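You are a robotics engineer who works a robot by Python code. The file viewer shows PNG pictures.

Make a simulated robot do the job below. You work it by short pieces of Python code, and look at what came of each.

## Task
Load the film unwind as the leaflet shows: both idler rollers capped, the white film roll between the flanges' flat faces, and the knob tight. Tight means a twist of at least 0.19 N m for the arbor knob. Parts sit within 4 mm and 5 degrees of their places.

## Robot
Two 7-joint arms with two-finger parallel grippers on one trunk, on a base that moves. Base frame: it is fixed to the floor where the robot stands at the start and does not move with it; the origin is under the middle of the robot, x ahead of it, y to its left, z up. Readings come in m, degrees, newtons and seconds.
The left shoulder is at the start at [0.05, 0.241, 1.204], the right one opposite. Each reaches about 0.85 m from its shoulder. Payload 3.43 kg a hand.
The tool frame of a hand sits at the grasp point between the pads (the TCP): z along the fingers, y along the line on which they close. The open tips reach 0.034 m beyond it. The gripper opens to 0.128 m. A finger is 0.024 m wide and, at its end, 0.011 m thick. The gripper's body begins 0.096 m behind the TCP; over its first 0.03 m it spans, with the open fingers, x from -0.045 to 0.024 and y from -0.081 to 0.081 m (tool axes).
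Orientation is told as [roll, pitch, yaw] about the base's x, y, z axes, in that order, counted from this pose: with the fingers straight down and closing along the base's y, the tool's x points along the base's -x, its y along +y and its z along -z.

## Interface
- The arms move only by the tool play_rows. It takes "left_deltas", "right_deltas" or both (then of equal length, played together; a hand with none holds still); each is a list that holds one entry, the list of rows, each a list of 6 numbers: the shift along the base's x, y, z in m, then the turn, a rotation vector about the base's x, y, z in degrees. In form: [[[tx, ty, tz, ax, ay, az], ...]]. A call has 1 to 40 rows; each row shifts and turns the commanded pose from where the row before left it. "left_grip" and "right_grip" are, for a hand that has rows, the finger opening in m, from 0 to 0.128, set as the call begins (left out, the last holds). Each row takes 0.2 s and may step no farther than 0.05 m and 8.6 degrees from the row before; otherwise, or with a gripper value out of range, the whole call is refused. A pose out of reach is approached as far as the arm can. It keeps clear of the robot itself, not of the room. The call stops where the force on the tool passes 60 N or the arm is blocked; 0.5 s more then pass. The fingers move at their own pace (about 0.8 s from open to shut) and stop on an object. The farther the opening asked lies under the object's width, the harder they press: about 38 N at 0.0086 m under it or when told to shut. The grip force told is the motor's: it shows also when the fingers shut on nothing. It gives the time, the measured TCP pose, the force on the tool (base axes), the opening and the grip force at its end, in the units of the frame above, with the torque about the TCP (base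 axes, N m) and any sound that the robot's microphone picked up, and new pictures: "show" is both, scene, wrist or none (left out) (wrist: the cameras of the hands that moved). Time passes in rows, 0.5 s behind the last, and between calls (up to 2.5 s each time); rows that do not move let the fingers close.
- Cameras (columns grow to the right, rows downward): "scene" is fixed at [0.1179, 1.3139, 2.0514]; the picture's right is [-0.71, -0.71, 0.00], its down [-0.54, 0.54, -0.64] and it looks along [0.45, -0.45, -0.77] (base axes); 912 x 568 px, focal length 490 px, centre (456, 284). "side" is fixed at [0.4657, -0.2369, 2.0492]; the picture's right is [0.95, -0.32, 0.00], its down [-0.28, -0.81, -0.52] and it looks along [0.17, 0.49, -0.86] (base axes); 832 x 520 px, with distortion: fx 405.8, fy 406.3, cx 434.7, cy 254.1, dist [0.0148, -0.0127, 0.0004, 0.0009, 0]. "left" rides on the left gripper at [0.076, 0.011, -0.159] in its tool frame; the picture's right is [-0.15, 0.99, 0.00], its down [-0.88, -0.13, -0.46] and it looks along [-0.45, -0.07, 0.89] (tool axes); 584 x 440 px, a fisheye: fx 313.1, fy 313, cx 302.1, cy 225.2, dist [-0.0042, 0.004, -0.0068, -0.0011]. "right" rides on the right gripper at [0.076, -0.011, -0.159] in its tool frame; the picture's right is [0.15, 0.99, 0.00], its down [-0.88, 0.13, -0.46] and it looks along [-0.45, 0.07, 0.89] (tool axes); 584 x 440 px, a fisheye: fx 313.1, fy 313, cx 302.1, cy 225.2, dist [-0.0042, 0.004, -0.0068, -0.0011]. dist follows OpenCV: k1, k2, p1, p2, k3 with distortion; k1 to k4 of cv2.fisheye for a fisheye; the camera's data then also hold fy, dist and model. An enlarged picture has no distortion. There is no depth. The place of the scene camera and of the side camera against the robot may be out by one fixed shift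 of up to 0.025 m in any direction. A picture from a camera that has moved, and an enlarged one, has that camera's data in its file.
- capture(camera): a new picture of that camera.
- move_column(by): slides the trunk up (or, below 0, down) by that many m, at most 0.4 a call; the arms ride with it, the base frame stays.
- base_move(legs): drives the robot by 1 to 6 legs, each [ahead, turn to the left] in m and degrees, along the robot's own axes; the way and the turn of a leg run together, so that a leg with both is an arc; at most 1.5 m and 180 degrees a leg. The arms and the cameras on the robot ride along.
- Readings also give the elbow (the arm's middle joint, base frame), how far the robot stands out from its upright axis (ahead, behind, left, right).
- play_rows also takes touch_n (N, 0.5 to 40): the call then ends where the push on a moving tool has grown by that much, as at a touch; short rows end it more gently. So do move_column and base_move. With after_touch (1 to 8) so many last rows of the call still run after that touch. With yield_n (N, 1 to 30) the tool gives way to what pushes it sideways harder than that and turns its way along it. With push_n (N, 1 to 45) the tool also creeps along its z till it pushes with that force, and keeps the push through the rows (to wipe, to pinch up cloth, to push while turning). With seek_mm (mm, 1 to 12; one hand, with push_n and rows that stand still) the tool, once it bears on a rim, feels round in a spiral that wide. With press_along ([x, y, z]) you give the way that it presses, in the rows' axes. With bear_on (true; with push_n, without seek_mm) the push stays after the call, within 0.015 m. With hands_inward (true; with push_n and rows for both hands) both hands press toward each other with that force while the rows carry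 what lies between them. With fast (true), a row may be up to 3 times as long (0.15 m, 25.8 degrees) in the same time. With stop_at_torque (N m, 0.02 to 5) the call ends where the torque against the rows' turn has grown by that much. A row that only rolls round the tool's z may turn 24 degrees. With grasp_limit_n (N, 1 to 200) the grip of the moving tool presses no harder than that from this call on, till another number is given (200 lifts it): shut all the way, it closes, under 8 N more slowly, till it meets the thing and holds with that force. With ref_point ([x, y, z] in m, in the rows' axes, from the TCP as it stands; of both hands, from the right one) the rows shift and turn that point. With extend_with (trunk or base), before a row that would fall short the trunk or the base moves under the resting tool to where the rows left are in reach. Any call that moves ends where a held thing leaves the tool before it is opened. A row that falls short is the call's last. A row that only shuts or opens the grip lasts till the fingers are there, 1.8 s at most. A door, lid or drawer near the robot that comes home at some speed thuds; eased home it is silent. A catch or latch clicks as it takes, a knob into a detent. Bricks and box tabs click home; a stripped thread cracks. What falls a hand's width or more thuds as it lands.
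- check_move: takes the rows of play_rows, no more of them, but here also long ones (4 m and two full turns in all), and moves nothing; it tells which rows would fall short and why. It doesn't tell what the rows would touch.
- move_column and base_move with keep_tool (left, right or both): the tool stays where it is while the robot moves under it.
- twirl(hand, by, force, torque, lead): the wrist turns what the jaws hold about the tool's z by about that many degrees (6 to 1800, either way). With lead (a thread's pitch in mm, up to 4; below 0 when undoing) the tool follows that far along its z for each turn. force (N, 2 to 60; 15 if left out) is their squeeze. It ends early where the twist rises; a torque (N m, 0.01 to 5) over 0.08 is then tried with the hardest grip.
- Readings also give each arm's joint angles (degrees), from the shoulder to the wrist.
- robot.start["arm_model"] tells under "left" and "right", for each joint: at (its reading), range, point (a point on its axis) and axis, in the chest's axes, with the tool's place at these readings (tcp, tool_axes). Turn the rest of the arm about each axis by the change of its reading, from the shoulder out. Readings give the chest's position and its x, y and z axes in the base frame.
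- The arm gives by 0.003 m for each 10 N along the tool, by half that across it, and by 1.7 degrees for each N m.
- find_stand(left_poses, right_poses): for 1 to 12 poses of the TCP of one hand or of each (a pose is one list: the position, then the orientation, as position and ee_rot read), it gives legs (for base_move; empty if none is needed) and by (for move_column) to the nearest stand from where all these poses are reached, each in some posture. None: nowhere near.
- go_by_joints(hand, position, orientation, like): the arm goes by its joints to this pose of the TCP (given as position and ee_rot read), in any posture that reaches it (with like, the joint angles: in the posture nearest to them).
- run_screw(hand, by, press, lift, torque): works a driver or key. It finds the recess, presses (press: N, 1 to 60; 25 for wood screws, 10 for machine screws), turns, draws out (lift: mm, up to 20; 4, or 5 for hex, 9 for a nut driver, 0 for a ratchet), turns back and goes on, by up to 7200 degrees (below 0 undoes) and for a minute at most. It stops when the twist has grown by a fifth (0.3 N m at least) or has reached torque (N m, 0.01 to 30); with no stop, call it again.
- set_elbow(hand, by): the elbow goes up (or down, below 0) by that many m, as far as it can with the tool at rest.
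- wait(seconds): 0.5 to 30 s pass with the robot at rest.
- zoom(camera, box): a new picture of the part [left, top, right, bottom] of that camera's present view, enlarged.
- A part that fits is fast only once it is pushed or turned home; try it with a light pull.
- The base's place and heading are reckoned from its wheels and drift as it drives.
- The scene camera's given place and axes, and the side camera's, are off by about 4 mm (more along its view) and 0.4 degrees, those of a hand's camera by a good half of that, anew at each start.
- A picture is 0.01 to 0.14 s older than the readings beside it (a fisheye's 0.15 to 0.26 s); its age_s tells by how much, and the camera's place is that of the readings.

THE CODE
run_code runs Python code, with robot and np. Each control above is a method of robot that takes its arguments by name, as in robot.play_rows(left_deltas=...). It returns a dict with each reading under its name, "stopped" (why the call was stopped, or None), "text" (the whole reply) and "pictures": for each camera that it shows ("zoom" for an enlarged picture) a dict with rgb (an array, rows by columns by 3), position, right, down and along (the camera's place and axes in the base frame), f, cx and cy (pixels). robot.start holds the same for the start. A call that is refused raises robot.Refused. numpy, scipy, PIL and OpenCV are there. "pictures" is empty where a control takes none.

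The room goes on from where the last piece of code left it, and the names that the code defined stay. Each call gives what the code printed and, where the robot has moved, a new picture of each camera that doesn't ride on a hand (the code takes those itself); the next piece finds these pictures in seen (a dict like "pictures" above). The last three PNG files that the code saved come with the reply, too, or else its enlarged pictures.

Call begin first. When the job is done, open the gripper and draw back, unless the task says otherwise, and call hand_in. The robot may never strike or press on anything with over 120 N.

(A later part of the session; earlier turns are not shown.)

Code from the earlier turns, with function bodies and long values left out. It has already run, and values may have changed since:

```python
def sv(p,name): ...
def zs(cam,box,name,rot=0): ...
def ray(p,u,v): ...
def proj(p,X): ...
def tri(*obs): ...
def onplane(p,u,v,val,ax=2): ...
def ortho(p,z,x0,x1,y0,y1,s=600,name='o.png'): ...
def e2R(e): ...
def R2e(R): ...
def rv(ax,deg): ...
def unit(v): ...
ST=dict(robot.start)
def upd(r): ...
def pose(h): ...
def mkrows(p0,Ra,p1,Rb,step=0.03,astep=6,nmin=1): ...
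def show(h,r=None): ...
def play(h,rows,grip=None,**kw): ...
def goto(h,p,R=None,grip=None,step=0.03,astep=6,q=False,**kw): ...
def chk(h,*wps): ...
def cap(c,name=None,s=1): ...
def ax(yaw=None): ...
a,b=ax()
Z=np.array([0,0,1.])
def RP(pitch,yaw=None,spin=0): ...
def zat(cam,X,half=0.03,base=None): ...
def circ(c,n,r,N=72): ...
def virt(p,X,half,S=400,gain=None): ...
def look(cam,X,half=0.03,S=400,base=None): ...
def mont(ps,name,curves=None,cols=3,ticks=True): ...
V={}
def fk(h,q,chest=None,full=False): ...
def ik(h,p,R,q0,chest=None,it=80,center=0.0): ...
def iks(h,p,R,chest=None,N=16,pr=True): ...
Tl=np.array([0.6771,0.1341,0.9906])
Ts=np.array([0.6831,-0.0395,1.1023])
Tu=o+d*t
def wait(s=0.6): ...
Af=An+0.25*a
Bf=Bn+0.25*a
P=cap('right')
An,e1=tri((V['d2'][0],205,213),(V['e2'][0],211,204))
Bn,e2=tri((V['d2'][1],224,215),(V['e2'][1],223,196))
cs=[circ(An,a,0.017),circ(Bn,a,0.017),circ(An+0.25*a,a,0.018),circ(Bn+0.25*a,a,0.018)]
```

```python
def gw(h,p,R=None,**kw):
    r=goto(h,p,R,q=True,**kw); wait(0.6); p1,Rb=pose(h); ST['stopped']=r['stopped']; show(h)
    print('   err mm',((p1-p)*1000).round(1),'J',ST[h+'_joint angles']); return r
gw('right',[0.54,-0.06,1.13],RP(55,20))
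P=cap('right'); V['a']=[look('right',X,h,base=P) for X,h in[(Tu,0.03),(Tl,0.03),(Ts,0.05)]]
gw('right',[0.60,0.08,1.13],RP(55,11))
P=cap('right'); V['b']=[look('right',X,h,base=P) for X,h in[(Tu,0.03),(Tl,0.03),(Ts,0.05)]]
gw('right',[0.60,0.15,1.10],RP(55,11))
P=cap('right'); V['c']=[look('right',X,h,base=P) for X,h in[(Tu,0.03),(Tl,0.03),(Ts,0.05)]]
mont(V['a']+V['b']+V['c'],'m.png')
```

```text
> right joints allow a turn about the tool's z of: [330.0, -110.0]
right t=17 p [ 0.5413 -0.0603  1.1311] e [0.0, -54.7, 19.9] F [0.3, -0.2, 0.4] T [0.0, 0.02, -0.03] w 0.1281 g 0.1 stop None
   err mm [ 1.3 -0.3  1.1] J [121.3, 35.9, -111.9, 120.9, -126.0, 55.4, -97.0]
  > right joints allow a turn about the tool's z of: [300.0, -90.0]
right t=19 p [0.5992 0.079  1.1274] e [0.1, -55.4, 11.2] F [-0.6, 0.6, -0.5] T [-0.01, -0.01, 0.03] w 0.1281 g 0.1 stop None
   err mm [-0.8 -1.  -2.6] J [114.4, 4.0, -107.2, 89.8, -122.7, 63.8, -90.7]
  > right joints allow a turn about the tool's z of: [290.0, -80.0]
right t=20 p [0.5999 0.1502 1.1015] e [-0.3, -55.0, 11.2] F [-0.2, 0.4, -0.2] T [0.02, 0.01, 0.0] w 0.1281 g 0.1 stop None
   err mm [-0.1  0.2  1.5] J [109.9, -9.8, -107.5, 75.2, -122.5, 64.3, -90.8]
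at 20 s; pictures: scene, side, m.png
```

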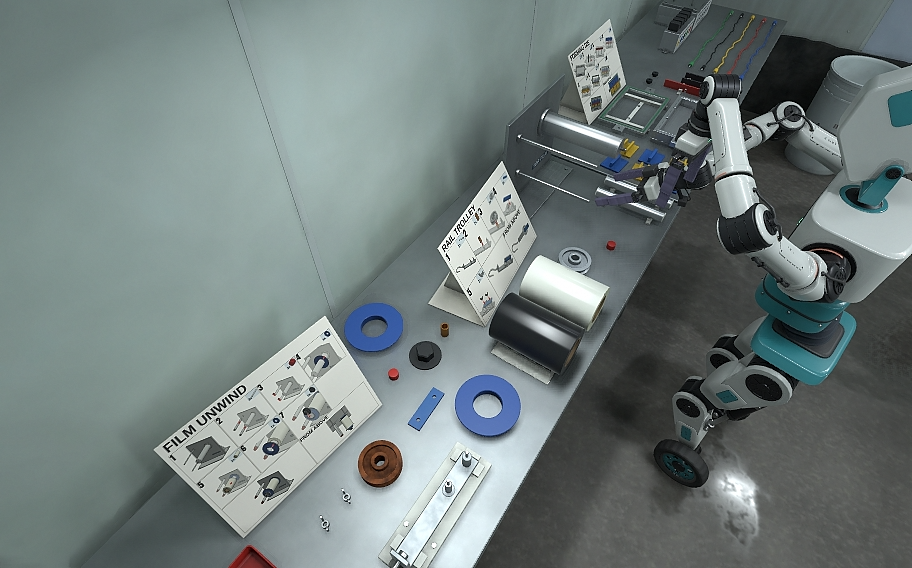

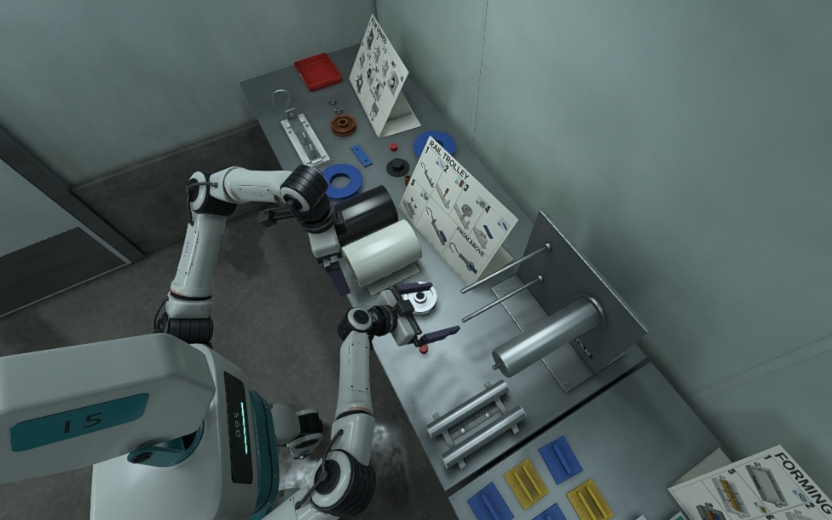

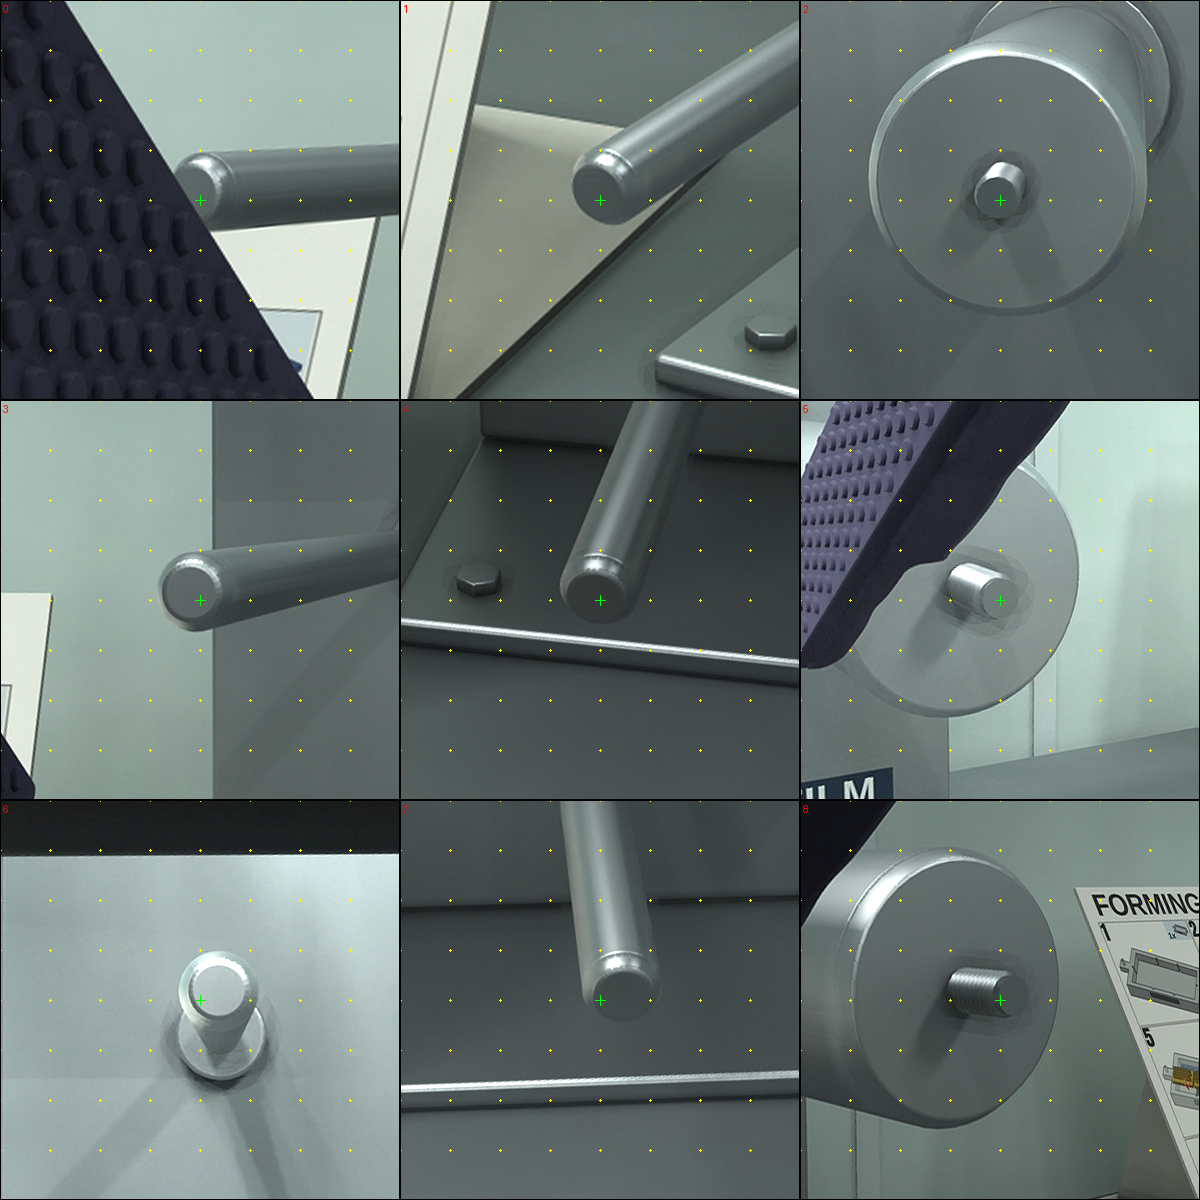

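```python
Tu,e=tri((V['a'][0],194,191),(V['b'][0],190,193),(V['c'][0],219,189)); print(Tu,e)
Tl,e=tri((V['a'][1],200,191),(V['b'][1],195,196),(V['c'][1],222,195)); print(Tl,e)
Ts,e=tri((V['a'][2],197,196),(V['b'][2],198,198),(V['c'][2],209,196)); print(Ts,e)
Ta,e=tri((V['a'][2],205,181),(V['b'][2],163,185),(V['c'][2],161,188)); print(Ta,e)
for n,X in [('Tu',Tu),('Tl',Tl),('Ts',Ts),('Ta',Ta),('An',An),('Bn',Bn)]: print(n,X@a,X@b,X[2])
o,d=ray(V['c'][0],222,239); t=(0.264-(o-Tu)@a)/(d@a); X=o+d*t; print('root',X-Tu,np.degrees(np.arctan2(*(X-Tu)[[1,0]])))
Rg=RP(45); zt=Rg[:,2]
gA=An+0.085*a-0.0215*zt; print(gA)
offA=gA-(An+0.25*a)
chk('right',([0.54,-0.02,1.05],Rg),(gA+0.06*Z,Rg),(gA,Rg),(gA+0.06*Z,Rg),(gA+0.1*Z-0.1*a,Rg),(Tl+offA-0.02*a,Rg),(Tl+offA+0.21*a,Rg))
```

```text
[0.6679 0.1506 1.1433] [0.0008 0.0017 0.001 ]
[0.6728 0.1313 0.9942] [0.0008 0.0017 0.001 ]
[ 0.6799 -0.0393  1.1036] [0.0005 0.0012 0.0009]
[ 0.6988 -0.0355  1.104 ] [0.0007 0.0016 0.0011]
Tu 0.684272591415988 0.02278089332134276 1.1432821449761323
Tl 0.6855258731575072 0.002932051229499329 0.9942051282674848
Ts 0.6605395086008957 -0.16598355875920048 1.1036236308248508
Ta 0.6797321956253701 -0.16580632517282634 1.1040463422561595
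An 0.4719610907665686 -0.1852830978293311 0.8896883720043923
Bn 0.47236317200603856 -0.2661489331671884 0.889439096502193
root [ 0.2595  0.0484 -0.0018] 10.558727142515279
[ 0.5669 -0.0805  0.9049]
15 rows: right hand would fall short: row 15 (row 15: the arm would meet the robot's body; short by 0.012 m and 0.0 degrees; no clear posture reaches the last pose from here; it does with the base 0.1 m ahead and 0.0 to the left; it does with the tool turned by [9.0, -9.0, 7.0] degrees about the base axes; with extend_with the robot looks for a place from which the rows are in reach)
at 20 s; pictures: scene, side
```

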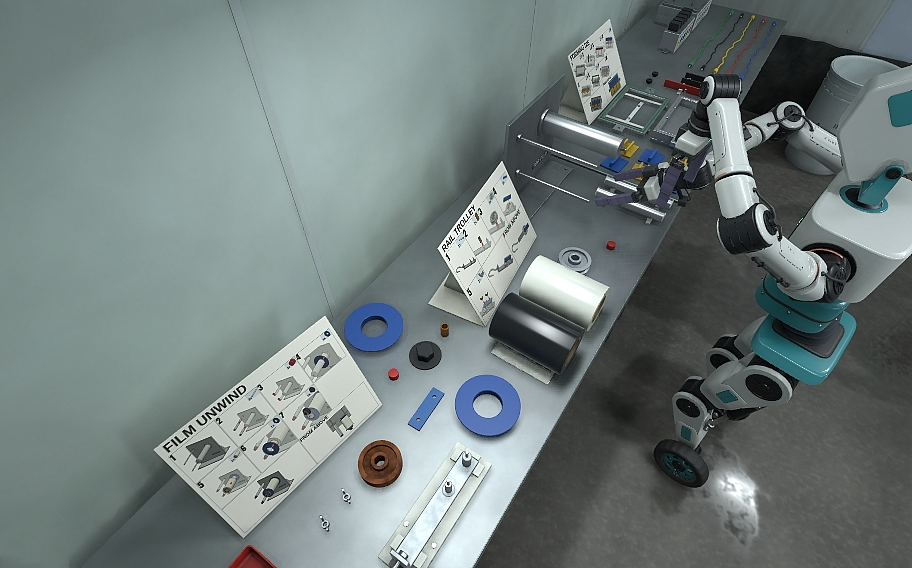

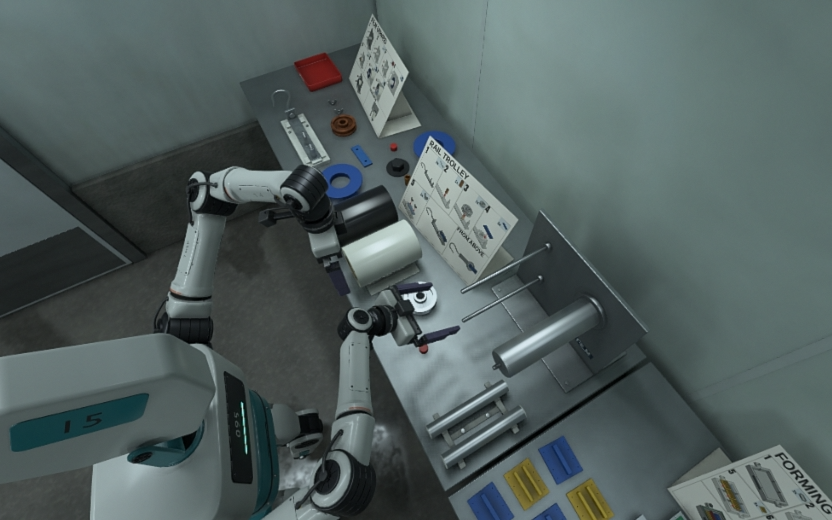

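```python
def W(aa,bb,z): return aa*a+bb*b+z*Z
def T(X): return np.array([X@a,X@b,X[2]])
Tl=W(0.6862,0.0035,0.9933); Tu=W(0.6862,0.0233,1.1433); Ta=W(0.681,-0.1662,1.1035); Ts=W(0.662,-0.1662,1.1035)
goto('right',[0.54,-0.02,1.05],Rg,grip=0.052,q=True)
gw('right',gA+0.045*Z,Rg)
P=cap('right'); mont([look('right',gA,0.07,600,base=P),look('scene',gA,0.08,600)],'m.png',ticks=False)
```

```text
> right joints allow a turn about the tool's z of: [310.0, -110.0]
  > right joints allow a turn about the tool's z of: [310.0, -110.0]
right t=24 p [ 0.5663 -0.0786  0.9496] e [-0.1, -44.9, 10.6] F [-0.2, -0.7, -0.1] T [-0.01, 0.01, -0.02] w 0.0514 g 0.1 stop None
   err mm [-0.6  1.9 -0.3] J [102.9, 26.8, -121.8, 109.3, -139.6, 55.5, -83.3]
at 24 s; pictures: scene, side, m.png
```

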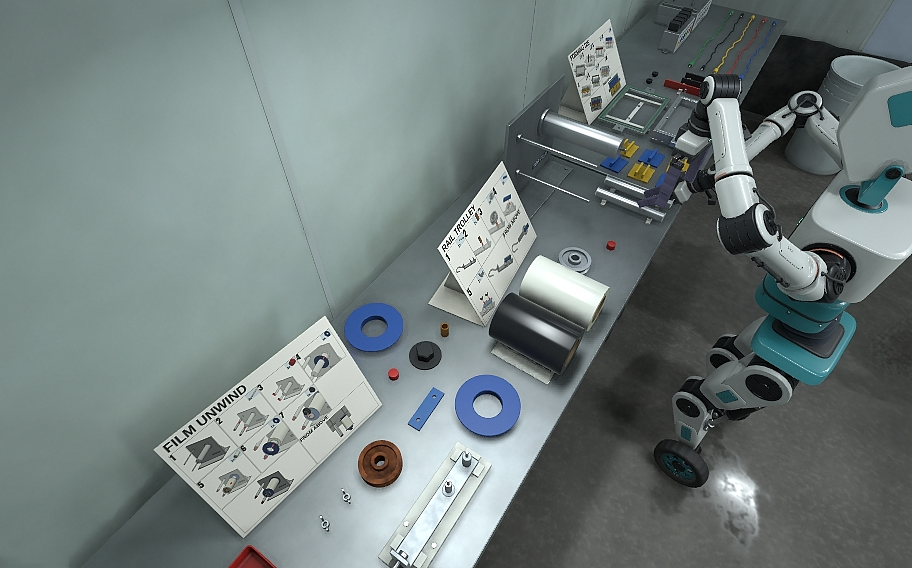

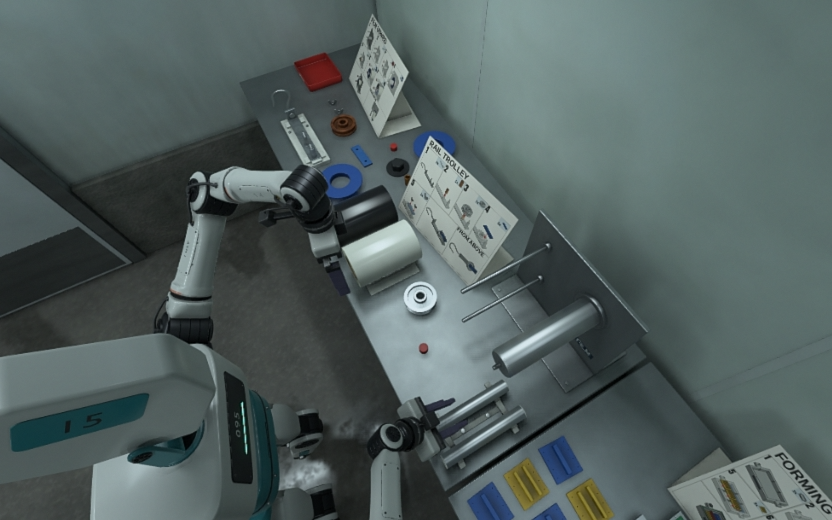

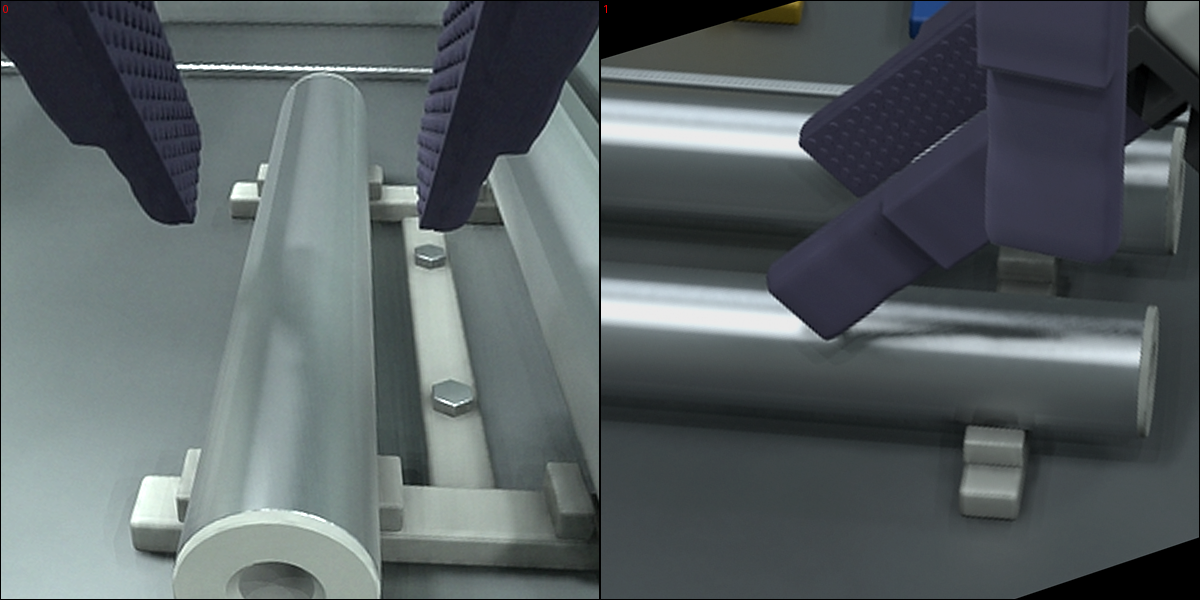

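```python
ZERO=[0.]*6
def grip(h,w,**kw):
    r=play(h,[ZERO],grip=w,**kw); show(h); return r
gA=An+0.10*a-0.0215*zt
goto('right',gA+0.035*Z,Rg,grip=0.047,q=True)
r=goto('right',gA,Rg,step=0.005,touch_n=5)
if not r['stopped']:
    grip('right',0.0); wait(0.5); show('right')
    pg,Rgg=pose('right')
    gw('right',pg+0.03*Z,Rg,step=0.008)
```

```text
> right joints allow a turn about the tool's z of: [310.0, -110.0]
  > right joints allow a turn about the tool's z of: [300.0, -110.0]
right t=27 p [ 0.5825 -0.078   0.903 ] e [-0.1, -44.9, 11.0] F [-0.3, 0.2, -0.1] T [0.0, -0.02, -0.02] w 0.0465 g 0.1 stop None
   err mm [ 0.9 -0.3 -1.9] deg 0.2 J [96.4, 24.8, -122.9, 102.5, -145.0, 52.0, -82.4]
  > right joints allow a turn about the tool's z of: [300.0, -110.0]
right t=28 p [ 0.5819 -0.0785  0.9033] e [0.1, -44.8, 10.9] F [-1.7, 2.3, 1.0] T [0.02, -0.02, -0.05] w 0.0344 g 37.6 stop None
right t=29 p [ 0.582  -0.0785  0.9033] e [0.1, -44.8, 10.9] F [-1.9, 2.1, -0.5] T [0.07, -0.01, -0.07] w 0.0344 g 38.4 stop None
  > right joints allow a turn about the tool's z of: [310.0, -110.0]
right t=30 p [ 0.5817 -0.0793  0.9329] e [0.3, -44.9, 10.6] F [-0.1, -0.4, -1.9] T [-0.01, 0.08, 0.01] w 0.0345 g 37.9 stop None
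   err mm [-0.3 -0.8 -0.4] J [100.2, 25.9, -121.6, 104.8, -140.7, 52.8, -84.7]
at 31 s; pictures: scene, side
```

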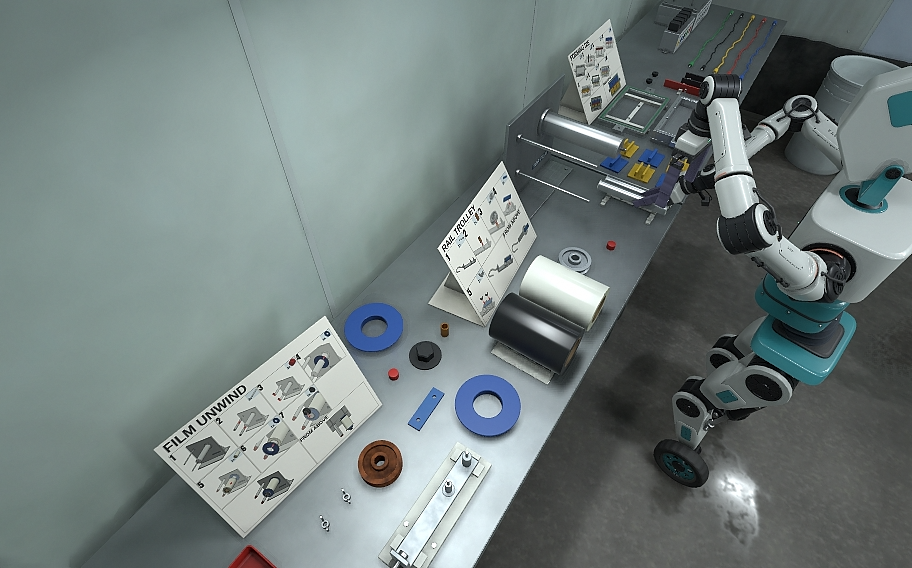

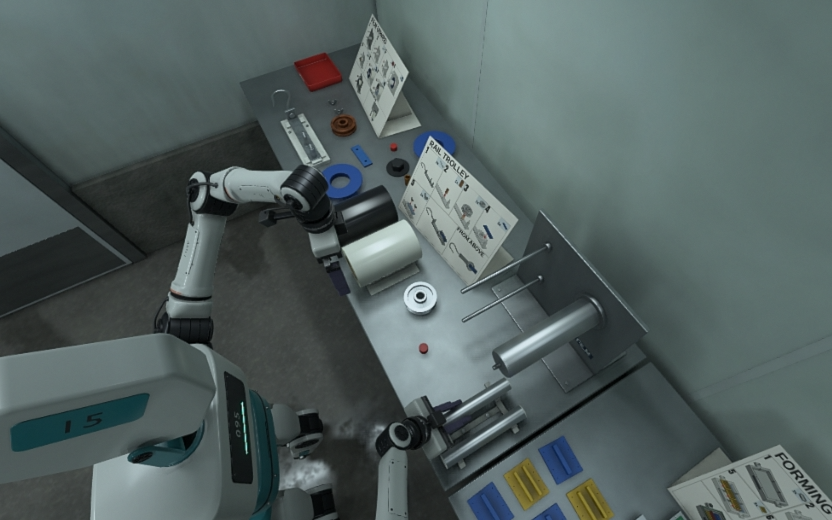

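```python
_play=play
def play(h,rows,grip=None,**kw):
    aa={h+'_deltas':[rows]}
    if grip is not None: aa[h+'_grip']=float(grip)
    r=upd(robot.play_rows(**aa,**kw)); 
    for l in r['text'].split('\n'):
        if 'joints allow a turn' not in l and not any(l.startswith(s) for s in('left_','right_','clock','trunk travel','robot x','stands out','chest')): print('  >',l)
    return r
offA=pg-(An+0.25*a); offA-=b*(offA@b)
print(T(offA))
goto('right',pg+0.09*Z-0.06*a,Rg,q=True,step=0.02)
gw('right',Tl+offA-0.012*a,Rg,step=0.02)
p,R=pose('right'); fe=p-offA
cs=[circ(fe,a,0.018),circ(fe-0.25*a,a,0.017),circ(Tl,a,0.004),circ(Tl+0.02*a,a,0.006)]
mont([look('right',fe,0.03),look('right',fe-0.25*a,0.03),look('left',fe,0.04),look('scene',fe,0.04),look('side',fe,0.04)],'m.png',curves=cs)
```

```text
[-0.165  -0.      0.0136]
right t=35 p [0.4986 0.0993 1.0082] e [0.0, -45.3, 10.7] F [0.6, 0.1, -1.1] T [-0.03, 0.1, -0.01] w 0.0347 g 38.0 stop None
   err mm [-0.9  0.4  1.3] J [105.6, -1.7, -109.6, 100.8, -125.6, 72.4, -76.1]
at 35 s; pictures: scene, side, m.png
```

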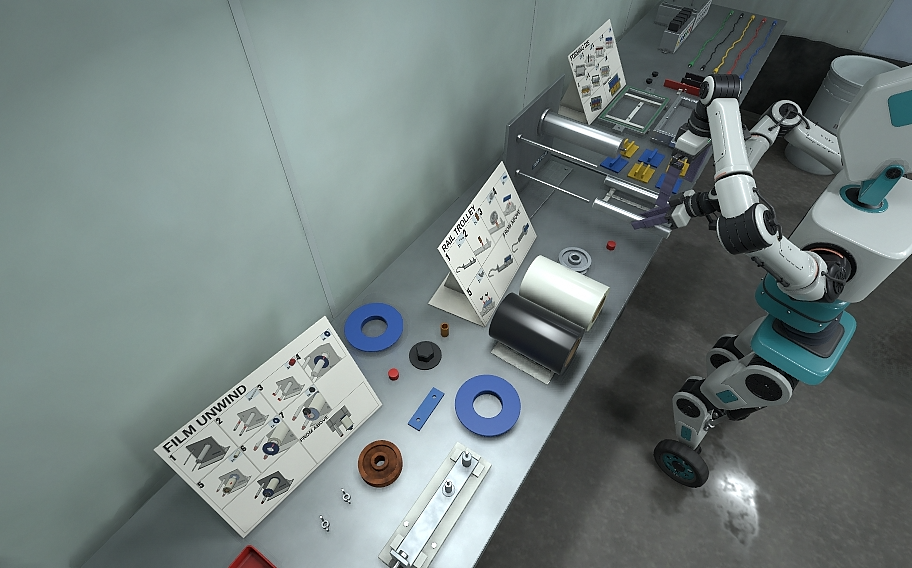

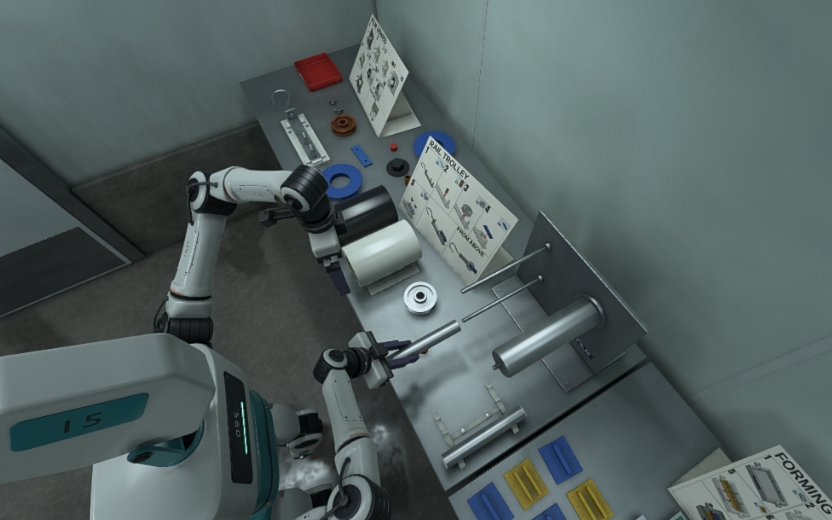

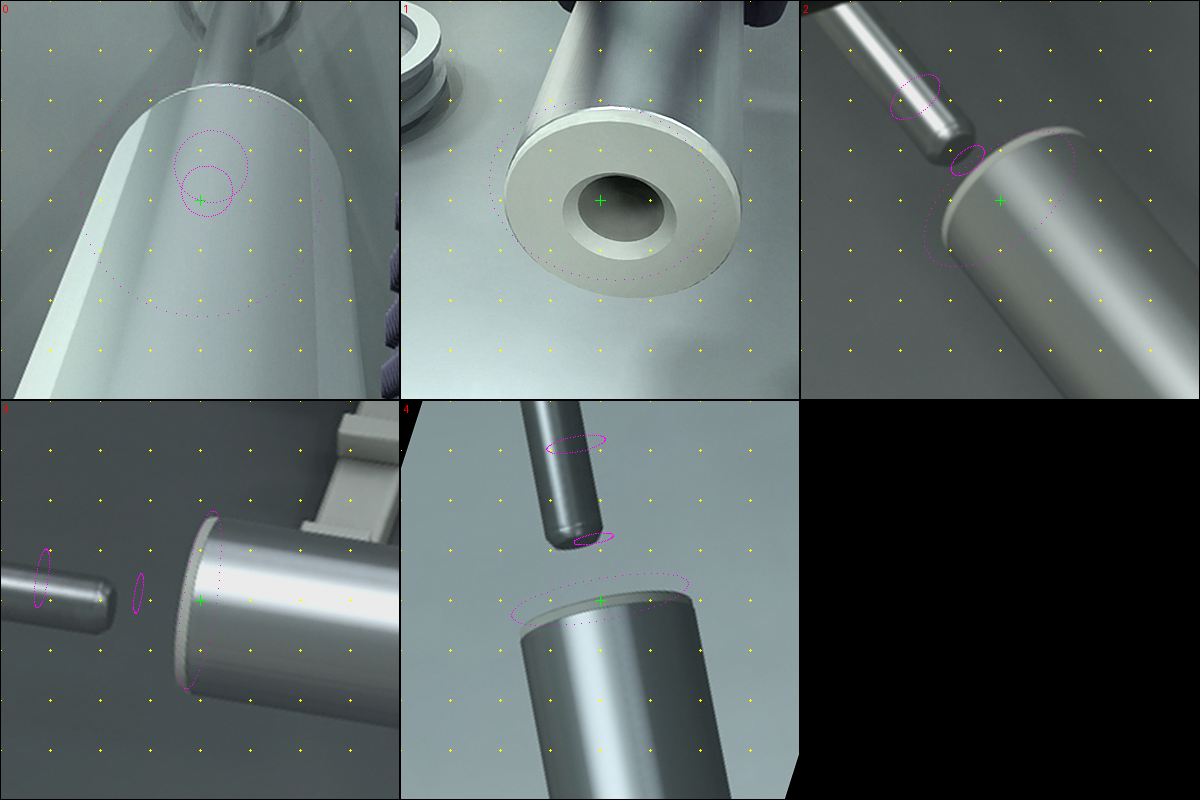

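```python
def rel(h,d,step=0.02,n=1,**kw):
    d=np.array(d,float); n=int(max(n,np.ceil(np.linalg.norm(d)/step)))
    rows=[list(map(float,np.r_[d/n,0,0,0]))]*n
    while rows:
        r=play(h,rows[:40],**kw); rows=rows[40:]
        if r['stopped']: break
    return r
def sh(h):
    p,R=pose(h); F=np.array(ST[h+'_wrist_force']); M=np.array(ST[h+'_ft_torque'])
    print(h,'abz',T(p),'e',ST[h+'_ee_rot'],'Fabz',T(F).round(1),'Mabz',T(M).round(2),'w',ST[h+'_gripper_width'],'g',ST[h+'_grip_force'],'stop:',ST['stopped'])
for X in (Tl,Tu,Ta,Ts,An,Bn): X+=0.003*b
rel('right',0.0033*b+0.007*a); wait(0.6); sh('right')
mont([look('left',Tl,0.03),look('scene',Tl,0.03),look('side',Tl,0.03)],'m.png')
```

```text
right abz [0.5151 0.0073 1.0065] e [0.0, -45.3, 10.7] Fabz [-0.  -0.1 -2.9] Mabz [ 0.01  0.1  -0.02] w 0.0347 g 38.2 stop: None
at 36 s; pictures: scene, side, m.png
```

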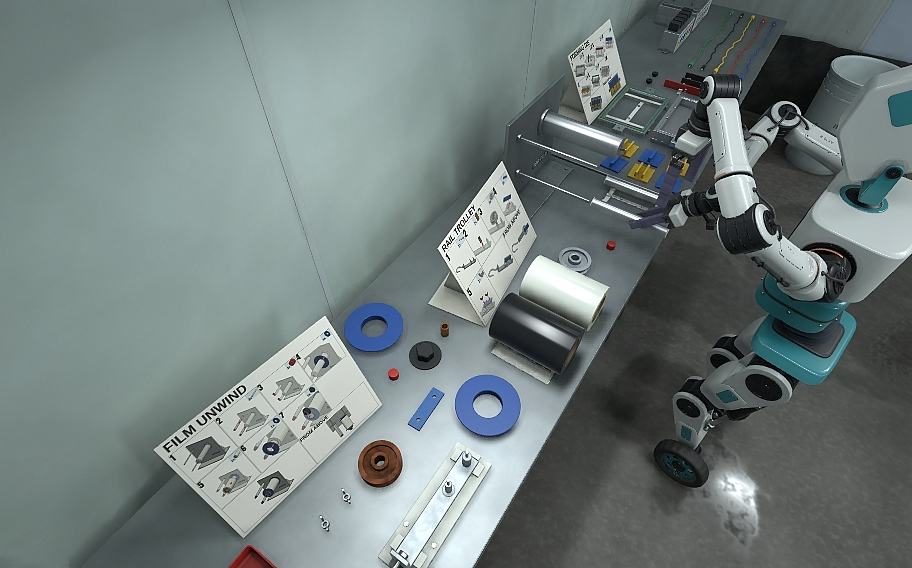

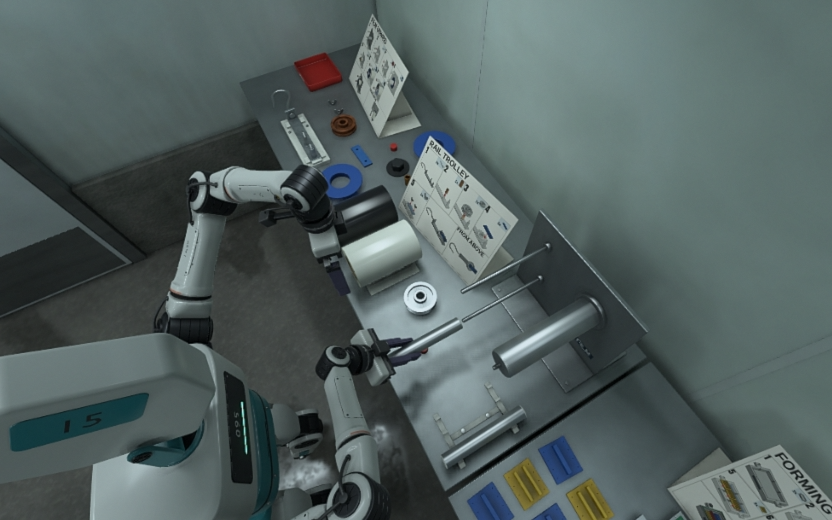

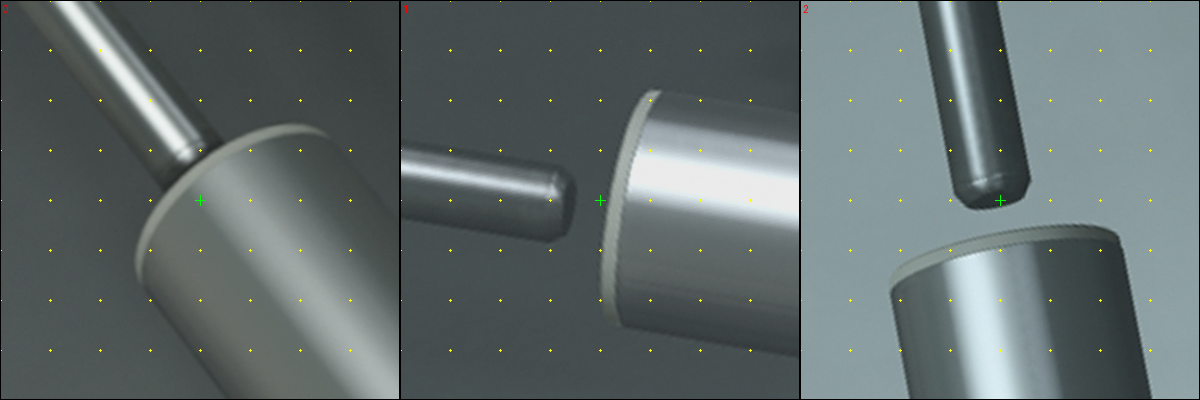

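```python
r=rel('right',0.03*a,step=0.003,touch_n=8); sh('right')
for i in range(4):
    if r['stopped']: break
    r=rel('right',0.035*a,step=0.005,touch_n=10); sh('right')
```

```text
right abz [0.5441 0.007  1.0062] e [0.1, -45.2, 10.6] Fabz [ 0.  -0.5 -3.1] Mabz [-0.    0.08 -0.03] w 0.0347 g 37.4 stop: None
right abz [0.5789 0.0067 1.0061] e [0.1, -45.0, 10.7] Fabz [ 0.2  0.1 -2.3] Mabz [-0.02  0.19  0.  ] w 0.0343 g 38.1 stop: None
right abz [0.6152 0.008  1.0061] e [0.0, -45.2, 10.8] Fabz [ 0.2 -0.6 -2.4] Mabz [0.01 0.21 0.02] w 0.0344 g 37.8 stop: None
right abz [0.6494 0.0062 1.0059] e [0.0, -45.2, 10.8] Fabz [-0.3  0.4 -2.6] Mabz [-0.03  0.13 -0.03] w 0.0344 g 37.8 stop: None
right abz [0.684  0.006  1.0065] e [0.0, -45.2, 10.7] Fabz [ 0.6 -0.  -2.1] Mabz [-0.01  0.07  0.03] w 0.0344 g 37.3 stop: None
at 47 s; pictures: scene, side
```

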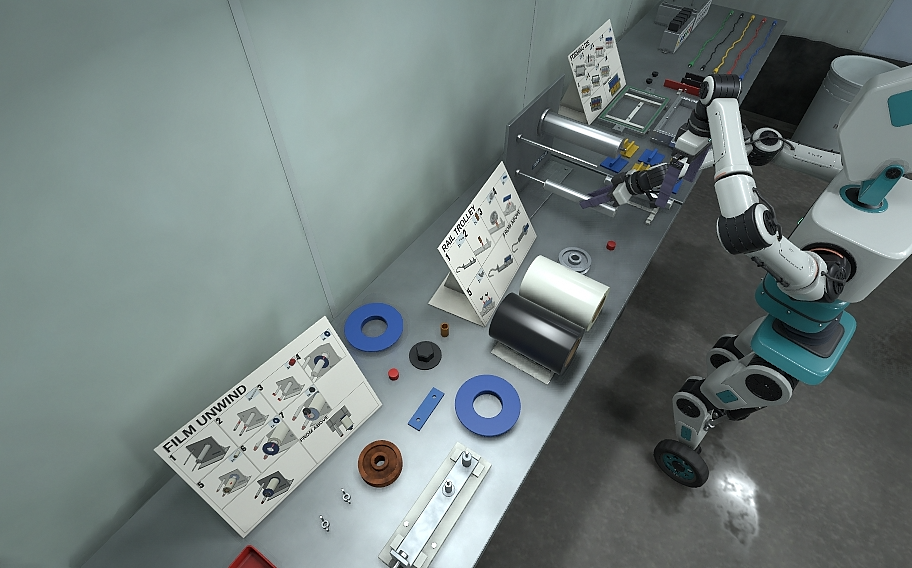

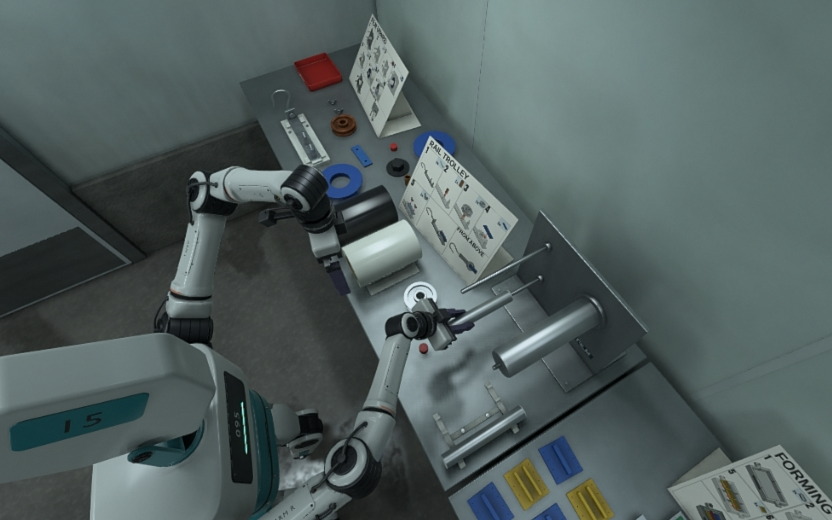

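```python
grip('right',0.05)
rel('right',-0.08*a); grip('right',0.02); sh('right')
r=rel('right',0.08*a,step=0.005,touch_n=8); sh('right')
if not r['stopped']:
    r=rel('right',0.03*a,step=0.002,touch_n=5); sh('right')
wait(0.6)
mont([look('scene',Tl+0.25*a,0.04),look('side',Tl+0.25*a,0.04),look('right',Tl,0.04)],'m.png')
```

```text
right t=48 p [0.6711 0.1346 1.0066] e [0.0, -45.2, 10.7] F [-0.9, -0.1, 0.8] T [-0.01, -0.01, 0.0] w 0.0507 g 0.0 stop None
right t=50 p [0.5933 0.1179 1.0068] e [0.0, -45.2, 10.7] F [-0.7, 0.0, -0.7] T [0.0, -0.05, 0.03] w 0.0349 g 38.0 stop None
right abz [0.6049 0.0046 1.0068] e [0.0, -45.2, 10.7] Fabz [-0.7  0.1 -0.7] Mabz [-0.01 -0.05  0.03] w 0.0349 g 38.0 stop: None
right abz [0.6843 0.0057 1.0066] e [0.0, -45.1, 10.7] Fabz [0.8 1.  0. ] Mabz [ 0.01 -0.   -0.09] w 0.0349 g 38.4 stop: None
right abz [0.6996 0.0057 1.0078] e [0.1, -45.0, 10.8] Fabz [0.5 2.  1.1] Mabz [ 0.01  0.24 -0.01] w 0.0348 g 37.9 stop: None
at 58 s; pictures: scene, side, m.png
```

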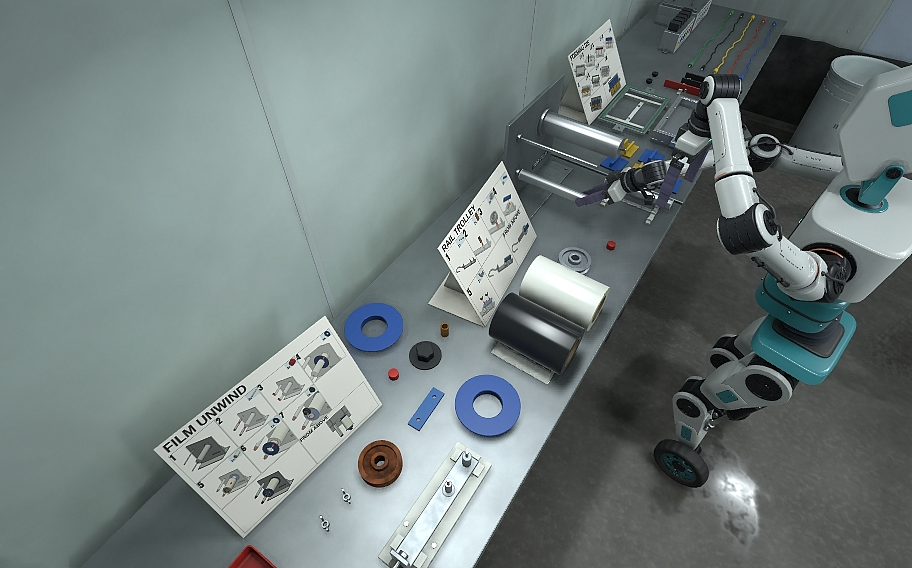

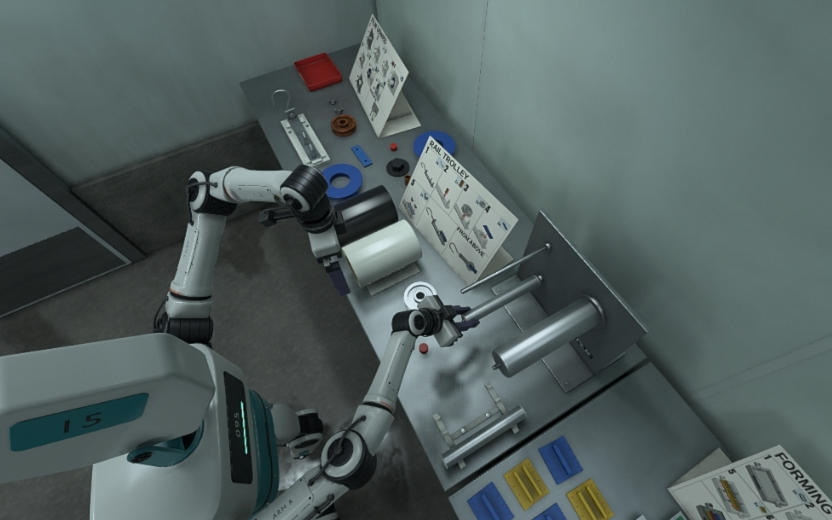

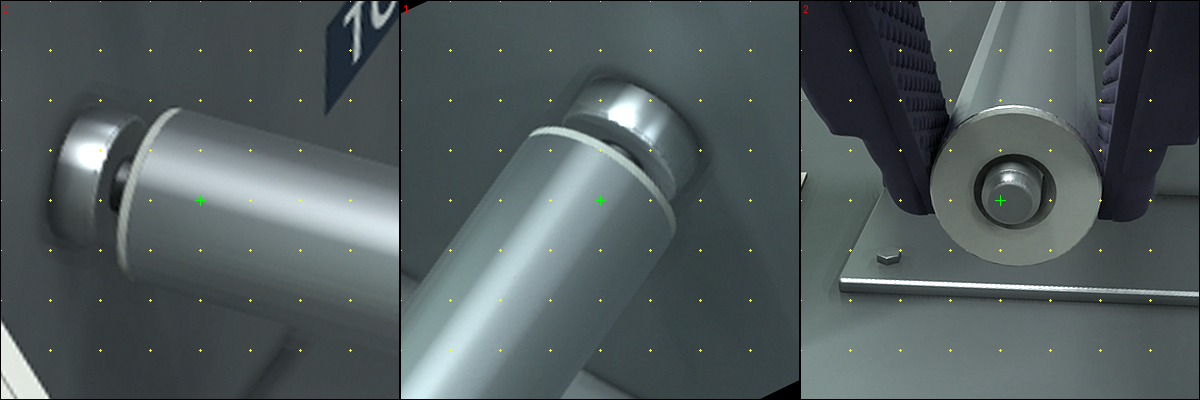

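```python
print(r['text'])
p,R=pose('right'); chk('right',(p+0.01*a,R))
```

```text
clock: 57.1
left_position: [0.4074, 0.2558, 1.2934]
left_ee_rot: [0.1, 0.0, 0.0]
left_wrist_force: [0.2, -0.3, 0.9]
left_ft_torque: [0.01, 0.05, 0.0]
left_gripper_width: 0.1281
left_grip_force: 0.2
left_joint angles: [141.0, 41.5, -103.5, 82.8, -53.9, 115.1, -135.1]
left_elbow: [0.2082, 0.432, 1.3914]
right_position: [0.6861, 0.1367, 1.0078]
right_ee_rot: [0.1, -45.0, 10.8]
right_wrist_force: [0.1, 2.1, 1.1]
right_ft_torque: [-0.04, 0.24, -0.01]
right_gripper_width: 0.0348
right_grip_force: 37.9
right_joint angles: [93.6, -17.7, -107.8, 39.8, -111.9, 52.4, -118.8]
right_elbow: [0.3381, -0.1289, 1.2166]
right joints allow a turn about the tool's z of: [270.0, 0.0]
trunk travel left (down, up): [-0.375, 0.026]
robot x, y, heading: [0.0026, -0.0006, 0.3]
stands out: [0.724, 0.28, 0.501, 0.305]
chest position: [0.0003, 0.0006, 1.2035]
chest axes: [[1.0, 0.0, 0.0001], [0.0, 1.0, -0.0001], [-0.0001, 0.0001, 1.0]]
1 rows: right hand would fall short: row 1 (row 1: the arm would meet the robot's body; short by 0.01 m and 0.0 degrees; no clear posture reaches the last pose from here; it does with the base 0.1 m ahead and 0.0 to the left; it does with the tool turned by [9.0, -9.0, 8.0] degrees about the base axes; with extend_with the robot looks for a place from which the rows are in reach)
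at 58 s; pictures: scene, side
```

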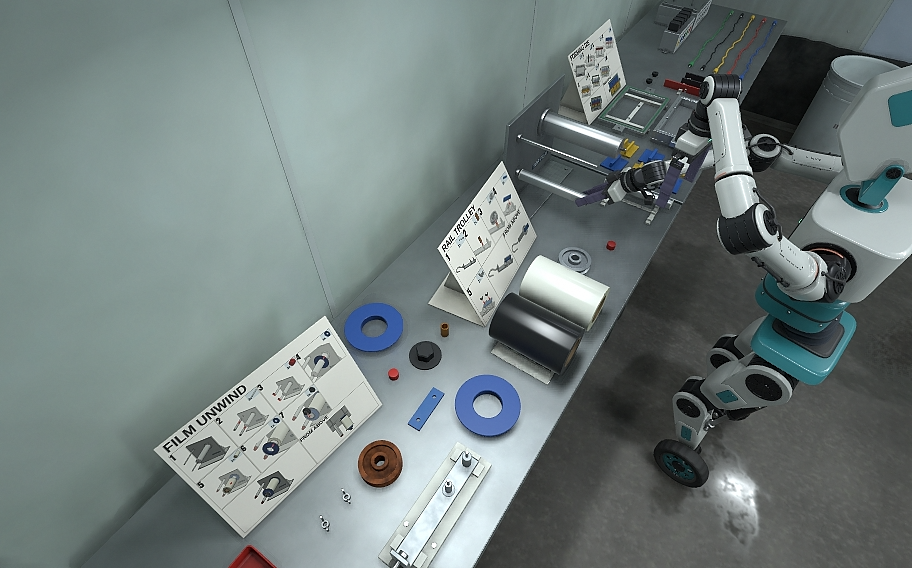

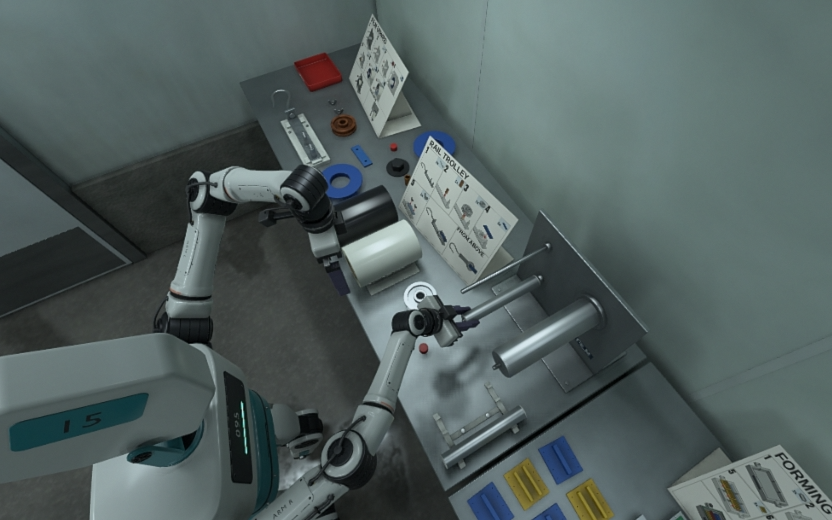

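```python
grip('right',0.05)
rel('right',-0.016*a,step=0.008); sh('right')
p,R=pose('right')
if p@a>0.688: rel('right',(0.684-p@a)*a,step=0.008); sh('right')
grip('right',0.028); sh('right')
r=rel('right',0.012*a,step=0.001,touch_n=5); sh('right')
wait(0.6)
mont([look('scene',Tl+0.25*a,0.04),look('side',Tl+0.25*a,0.04),look('right',Tl,0.04)],'m.png')
```

```text
right t=58 p [0.6882 0.1375 1.0064] e [0.0, -45.0, 10.8] F [-0.9, -0.3, -0.2] T [0.0, 0.01, 0.0] w 0.0495 g 0.1 stop None
right abz [0.6837 0.0059 1.0063] e [0.1, -45.0, 10.8] Fabz [-0.2  0.2  0.3] Mabz [-0.01  0.02  0.01] w 0.0495 g 0.1 stop: None
right t=60 p [0.6704 0.1341 1.0062] e [0.1, -45.0, 10.8] F [-0.3, 0.6, -0.8] T [-0.01, 0.0, -0.01] w 0.0348 g 30.0 stop None
right abz [0.6837 0.0061 1.0062] e [0.1, -45.0, 10.8] Fabz [-0.2  0.6 -0.8] Mabz [-0.01  0.   -0.01] w 0.0348 g 30.0 stop: None
  > stopped in row 9 (right hand): the force on the tool changed by as much as was asked; the commanded pose now lies on the row's line, as far along as the tool got
right abz [0.6907 0.0076 1.0065] e [0.1, -45.0, 10.6] Fabz [0.3 0.3 0.4] Mabz [-0.02  0.1  -0.07] w 0.0348 g 30.3 stop: stopped in row 9 (right hand): the force on the tool changed by as much as was asked; the commanded pose now lies on the row's line, as far along as the tool got
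at 63 s; pictures: scene, side, m.png
```

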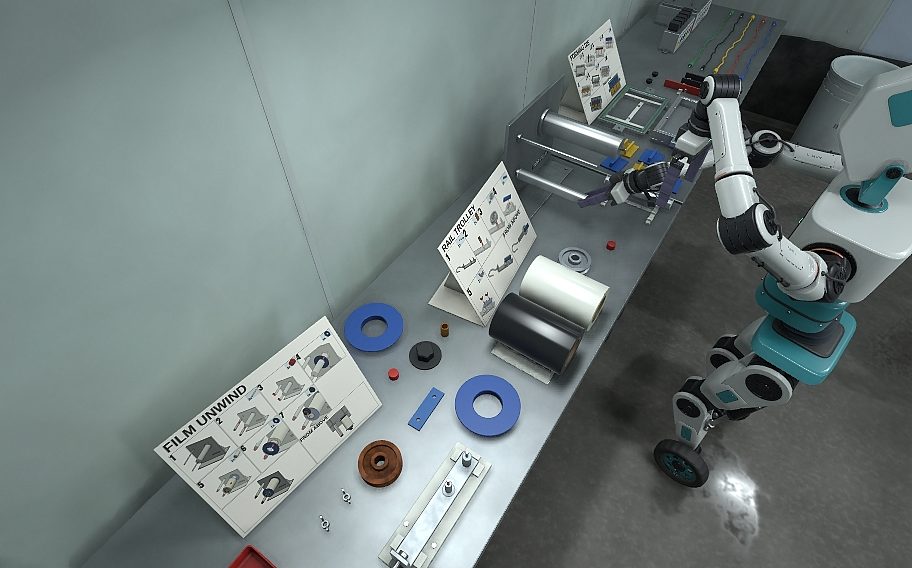

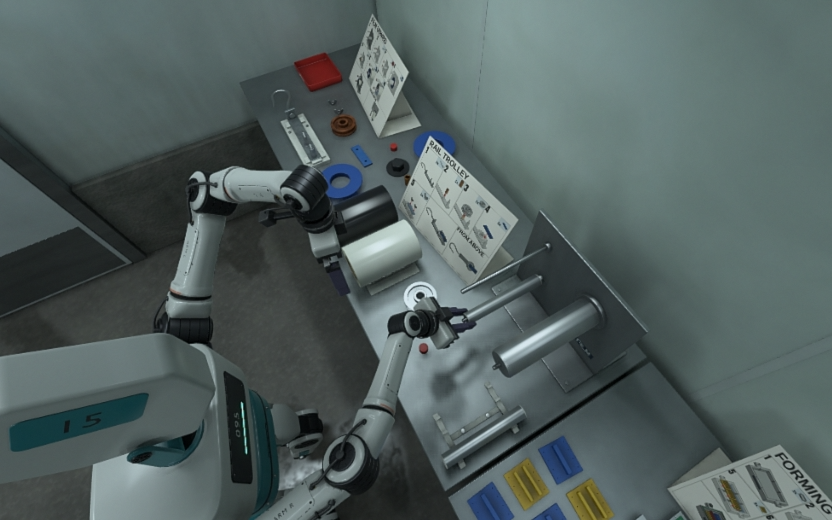

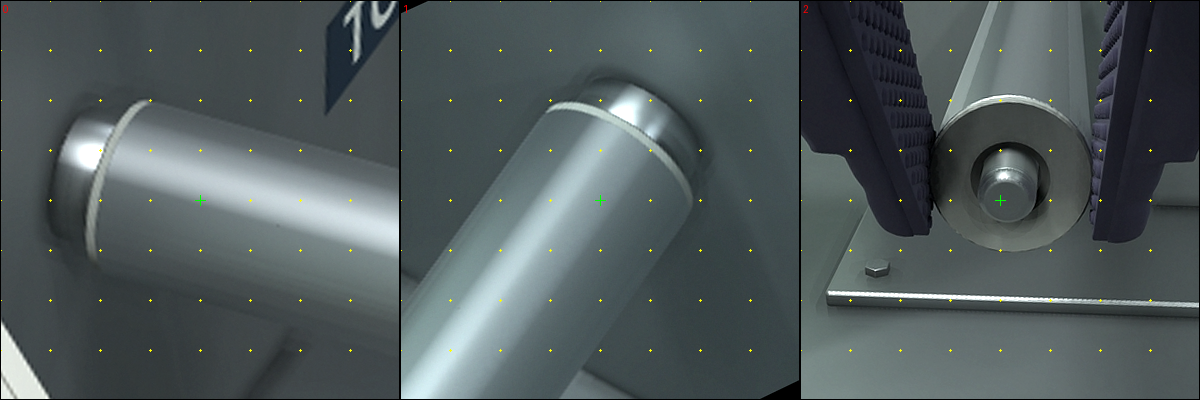

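```python
grip('right',0.047)
rel('right',-0.08*a)
gw('left',[0.40,0.40,1.25],RP(10))
gB=Bn+0.10*a-0.0215*zt
chk('right',(gB+0.08*Z,Rg),(gB,Rg),(gB+0.09*Z-0.06*a,Rg),(Tu+offA-0.02*a,Rg),(Tu+offA+0.17*a,Rg))
goto('right',gB+0.08*Z,Rg,q=True)
gw('right',gB+0.035*Z,Rg)
P=cap('right'); mont([look('right',gB,0.07,500,base=P)],'m.png',ticks=False)
```

```text
right t=64 p [0.6769 0.1367 1.0058] e [-0.5, -45.3, 11.1] F [0.3, -0.5, -0.3] T [0.0, -0.02, 0.0] w 0.0466 g 0.1 stop None
left t=67 p [0.4001 0.4003 1.2509] e [0.1, -10.0, 10.5] F [-0.4, -0.3, -1.0] T [0.01, 0.02, 0.0] w 0.1281 g 0.0 stop None
   err mm [0.1 0.3 0.9] J [148.0, 64.9, -111.1, 94.4, -70.0, 112.2, -140.4]
15 rows: right hand would fall short: row 15 (row 15: the arm would meet the robot's body; short by 0.025 m and 0.0 degrees; no clear posture reaches the last pose from here; it does with the base 0.1 m ahead and 0.0 to the left; it does with the tool turned by [9.0, -9.0, 7.0] degrees about the base axes; with extend_with the robot looks for a place from which the rows are in reach)
right t=71 p [ 0.5965 -0.1546  0.9394] e [0.5, -44.8, 10.4] F [-1.1, 0.0, 0.3] T [-0.01, -0.02, 0.01] w 0.0466 g 0.0 stop None
   err mm [-0.1 -0.5 -0.2] J [101.0, 38.5, -122.4, 106.0, -140.0, 46.0, -94.4]
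at 71 s; pictures: scene, side, m.png
```

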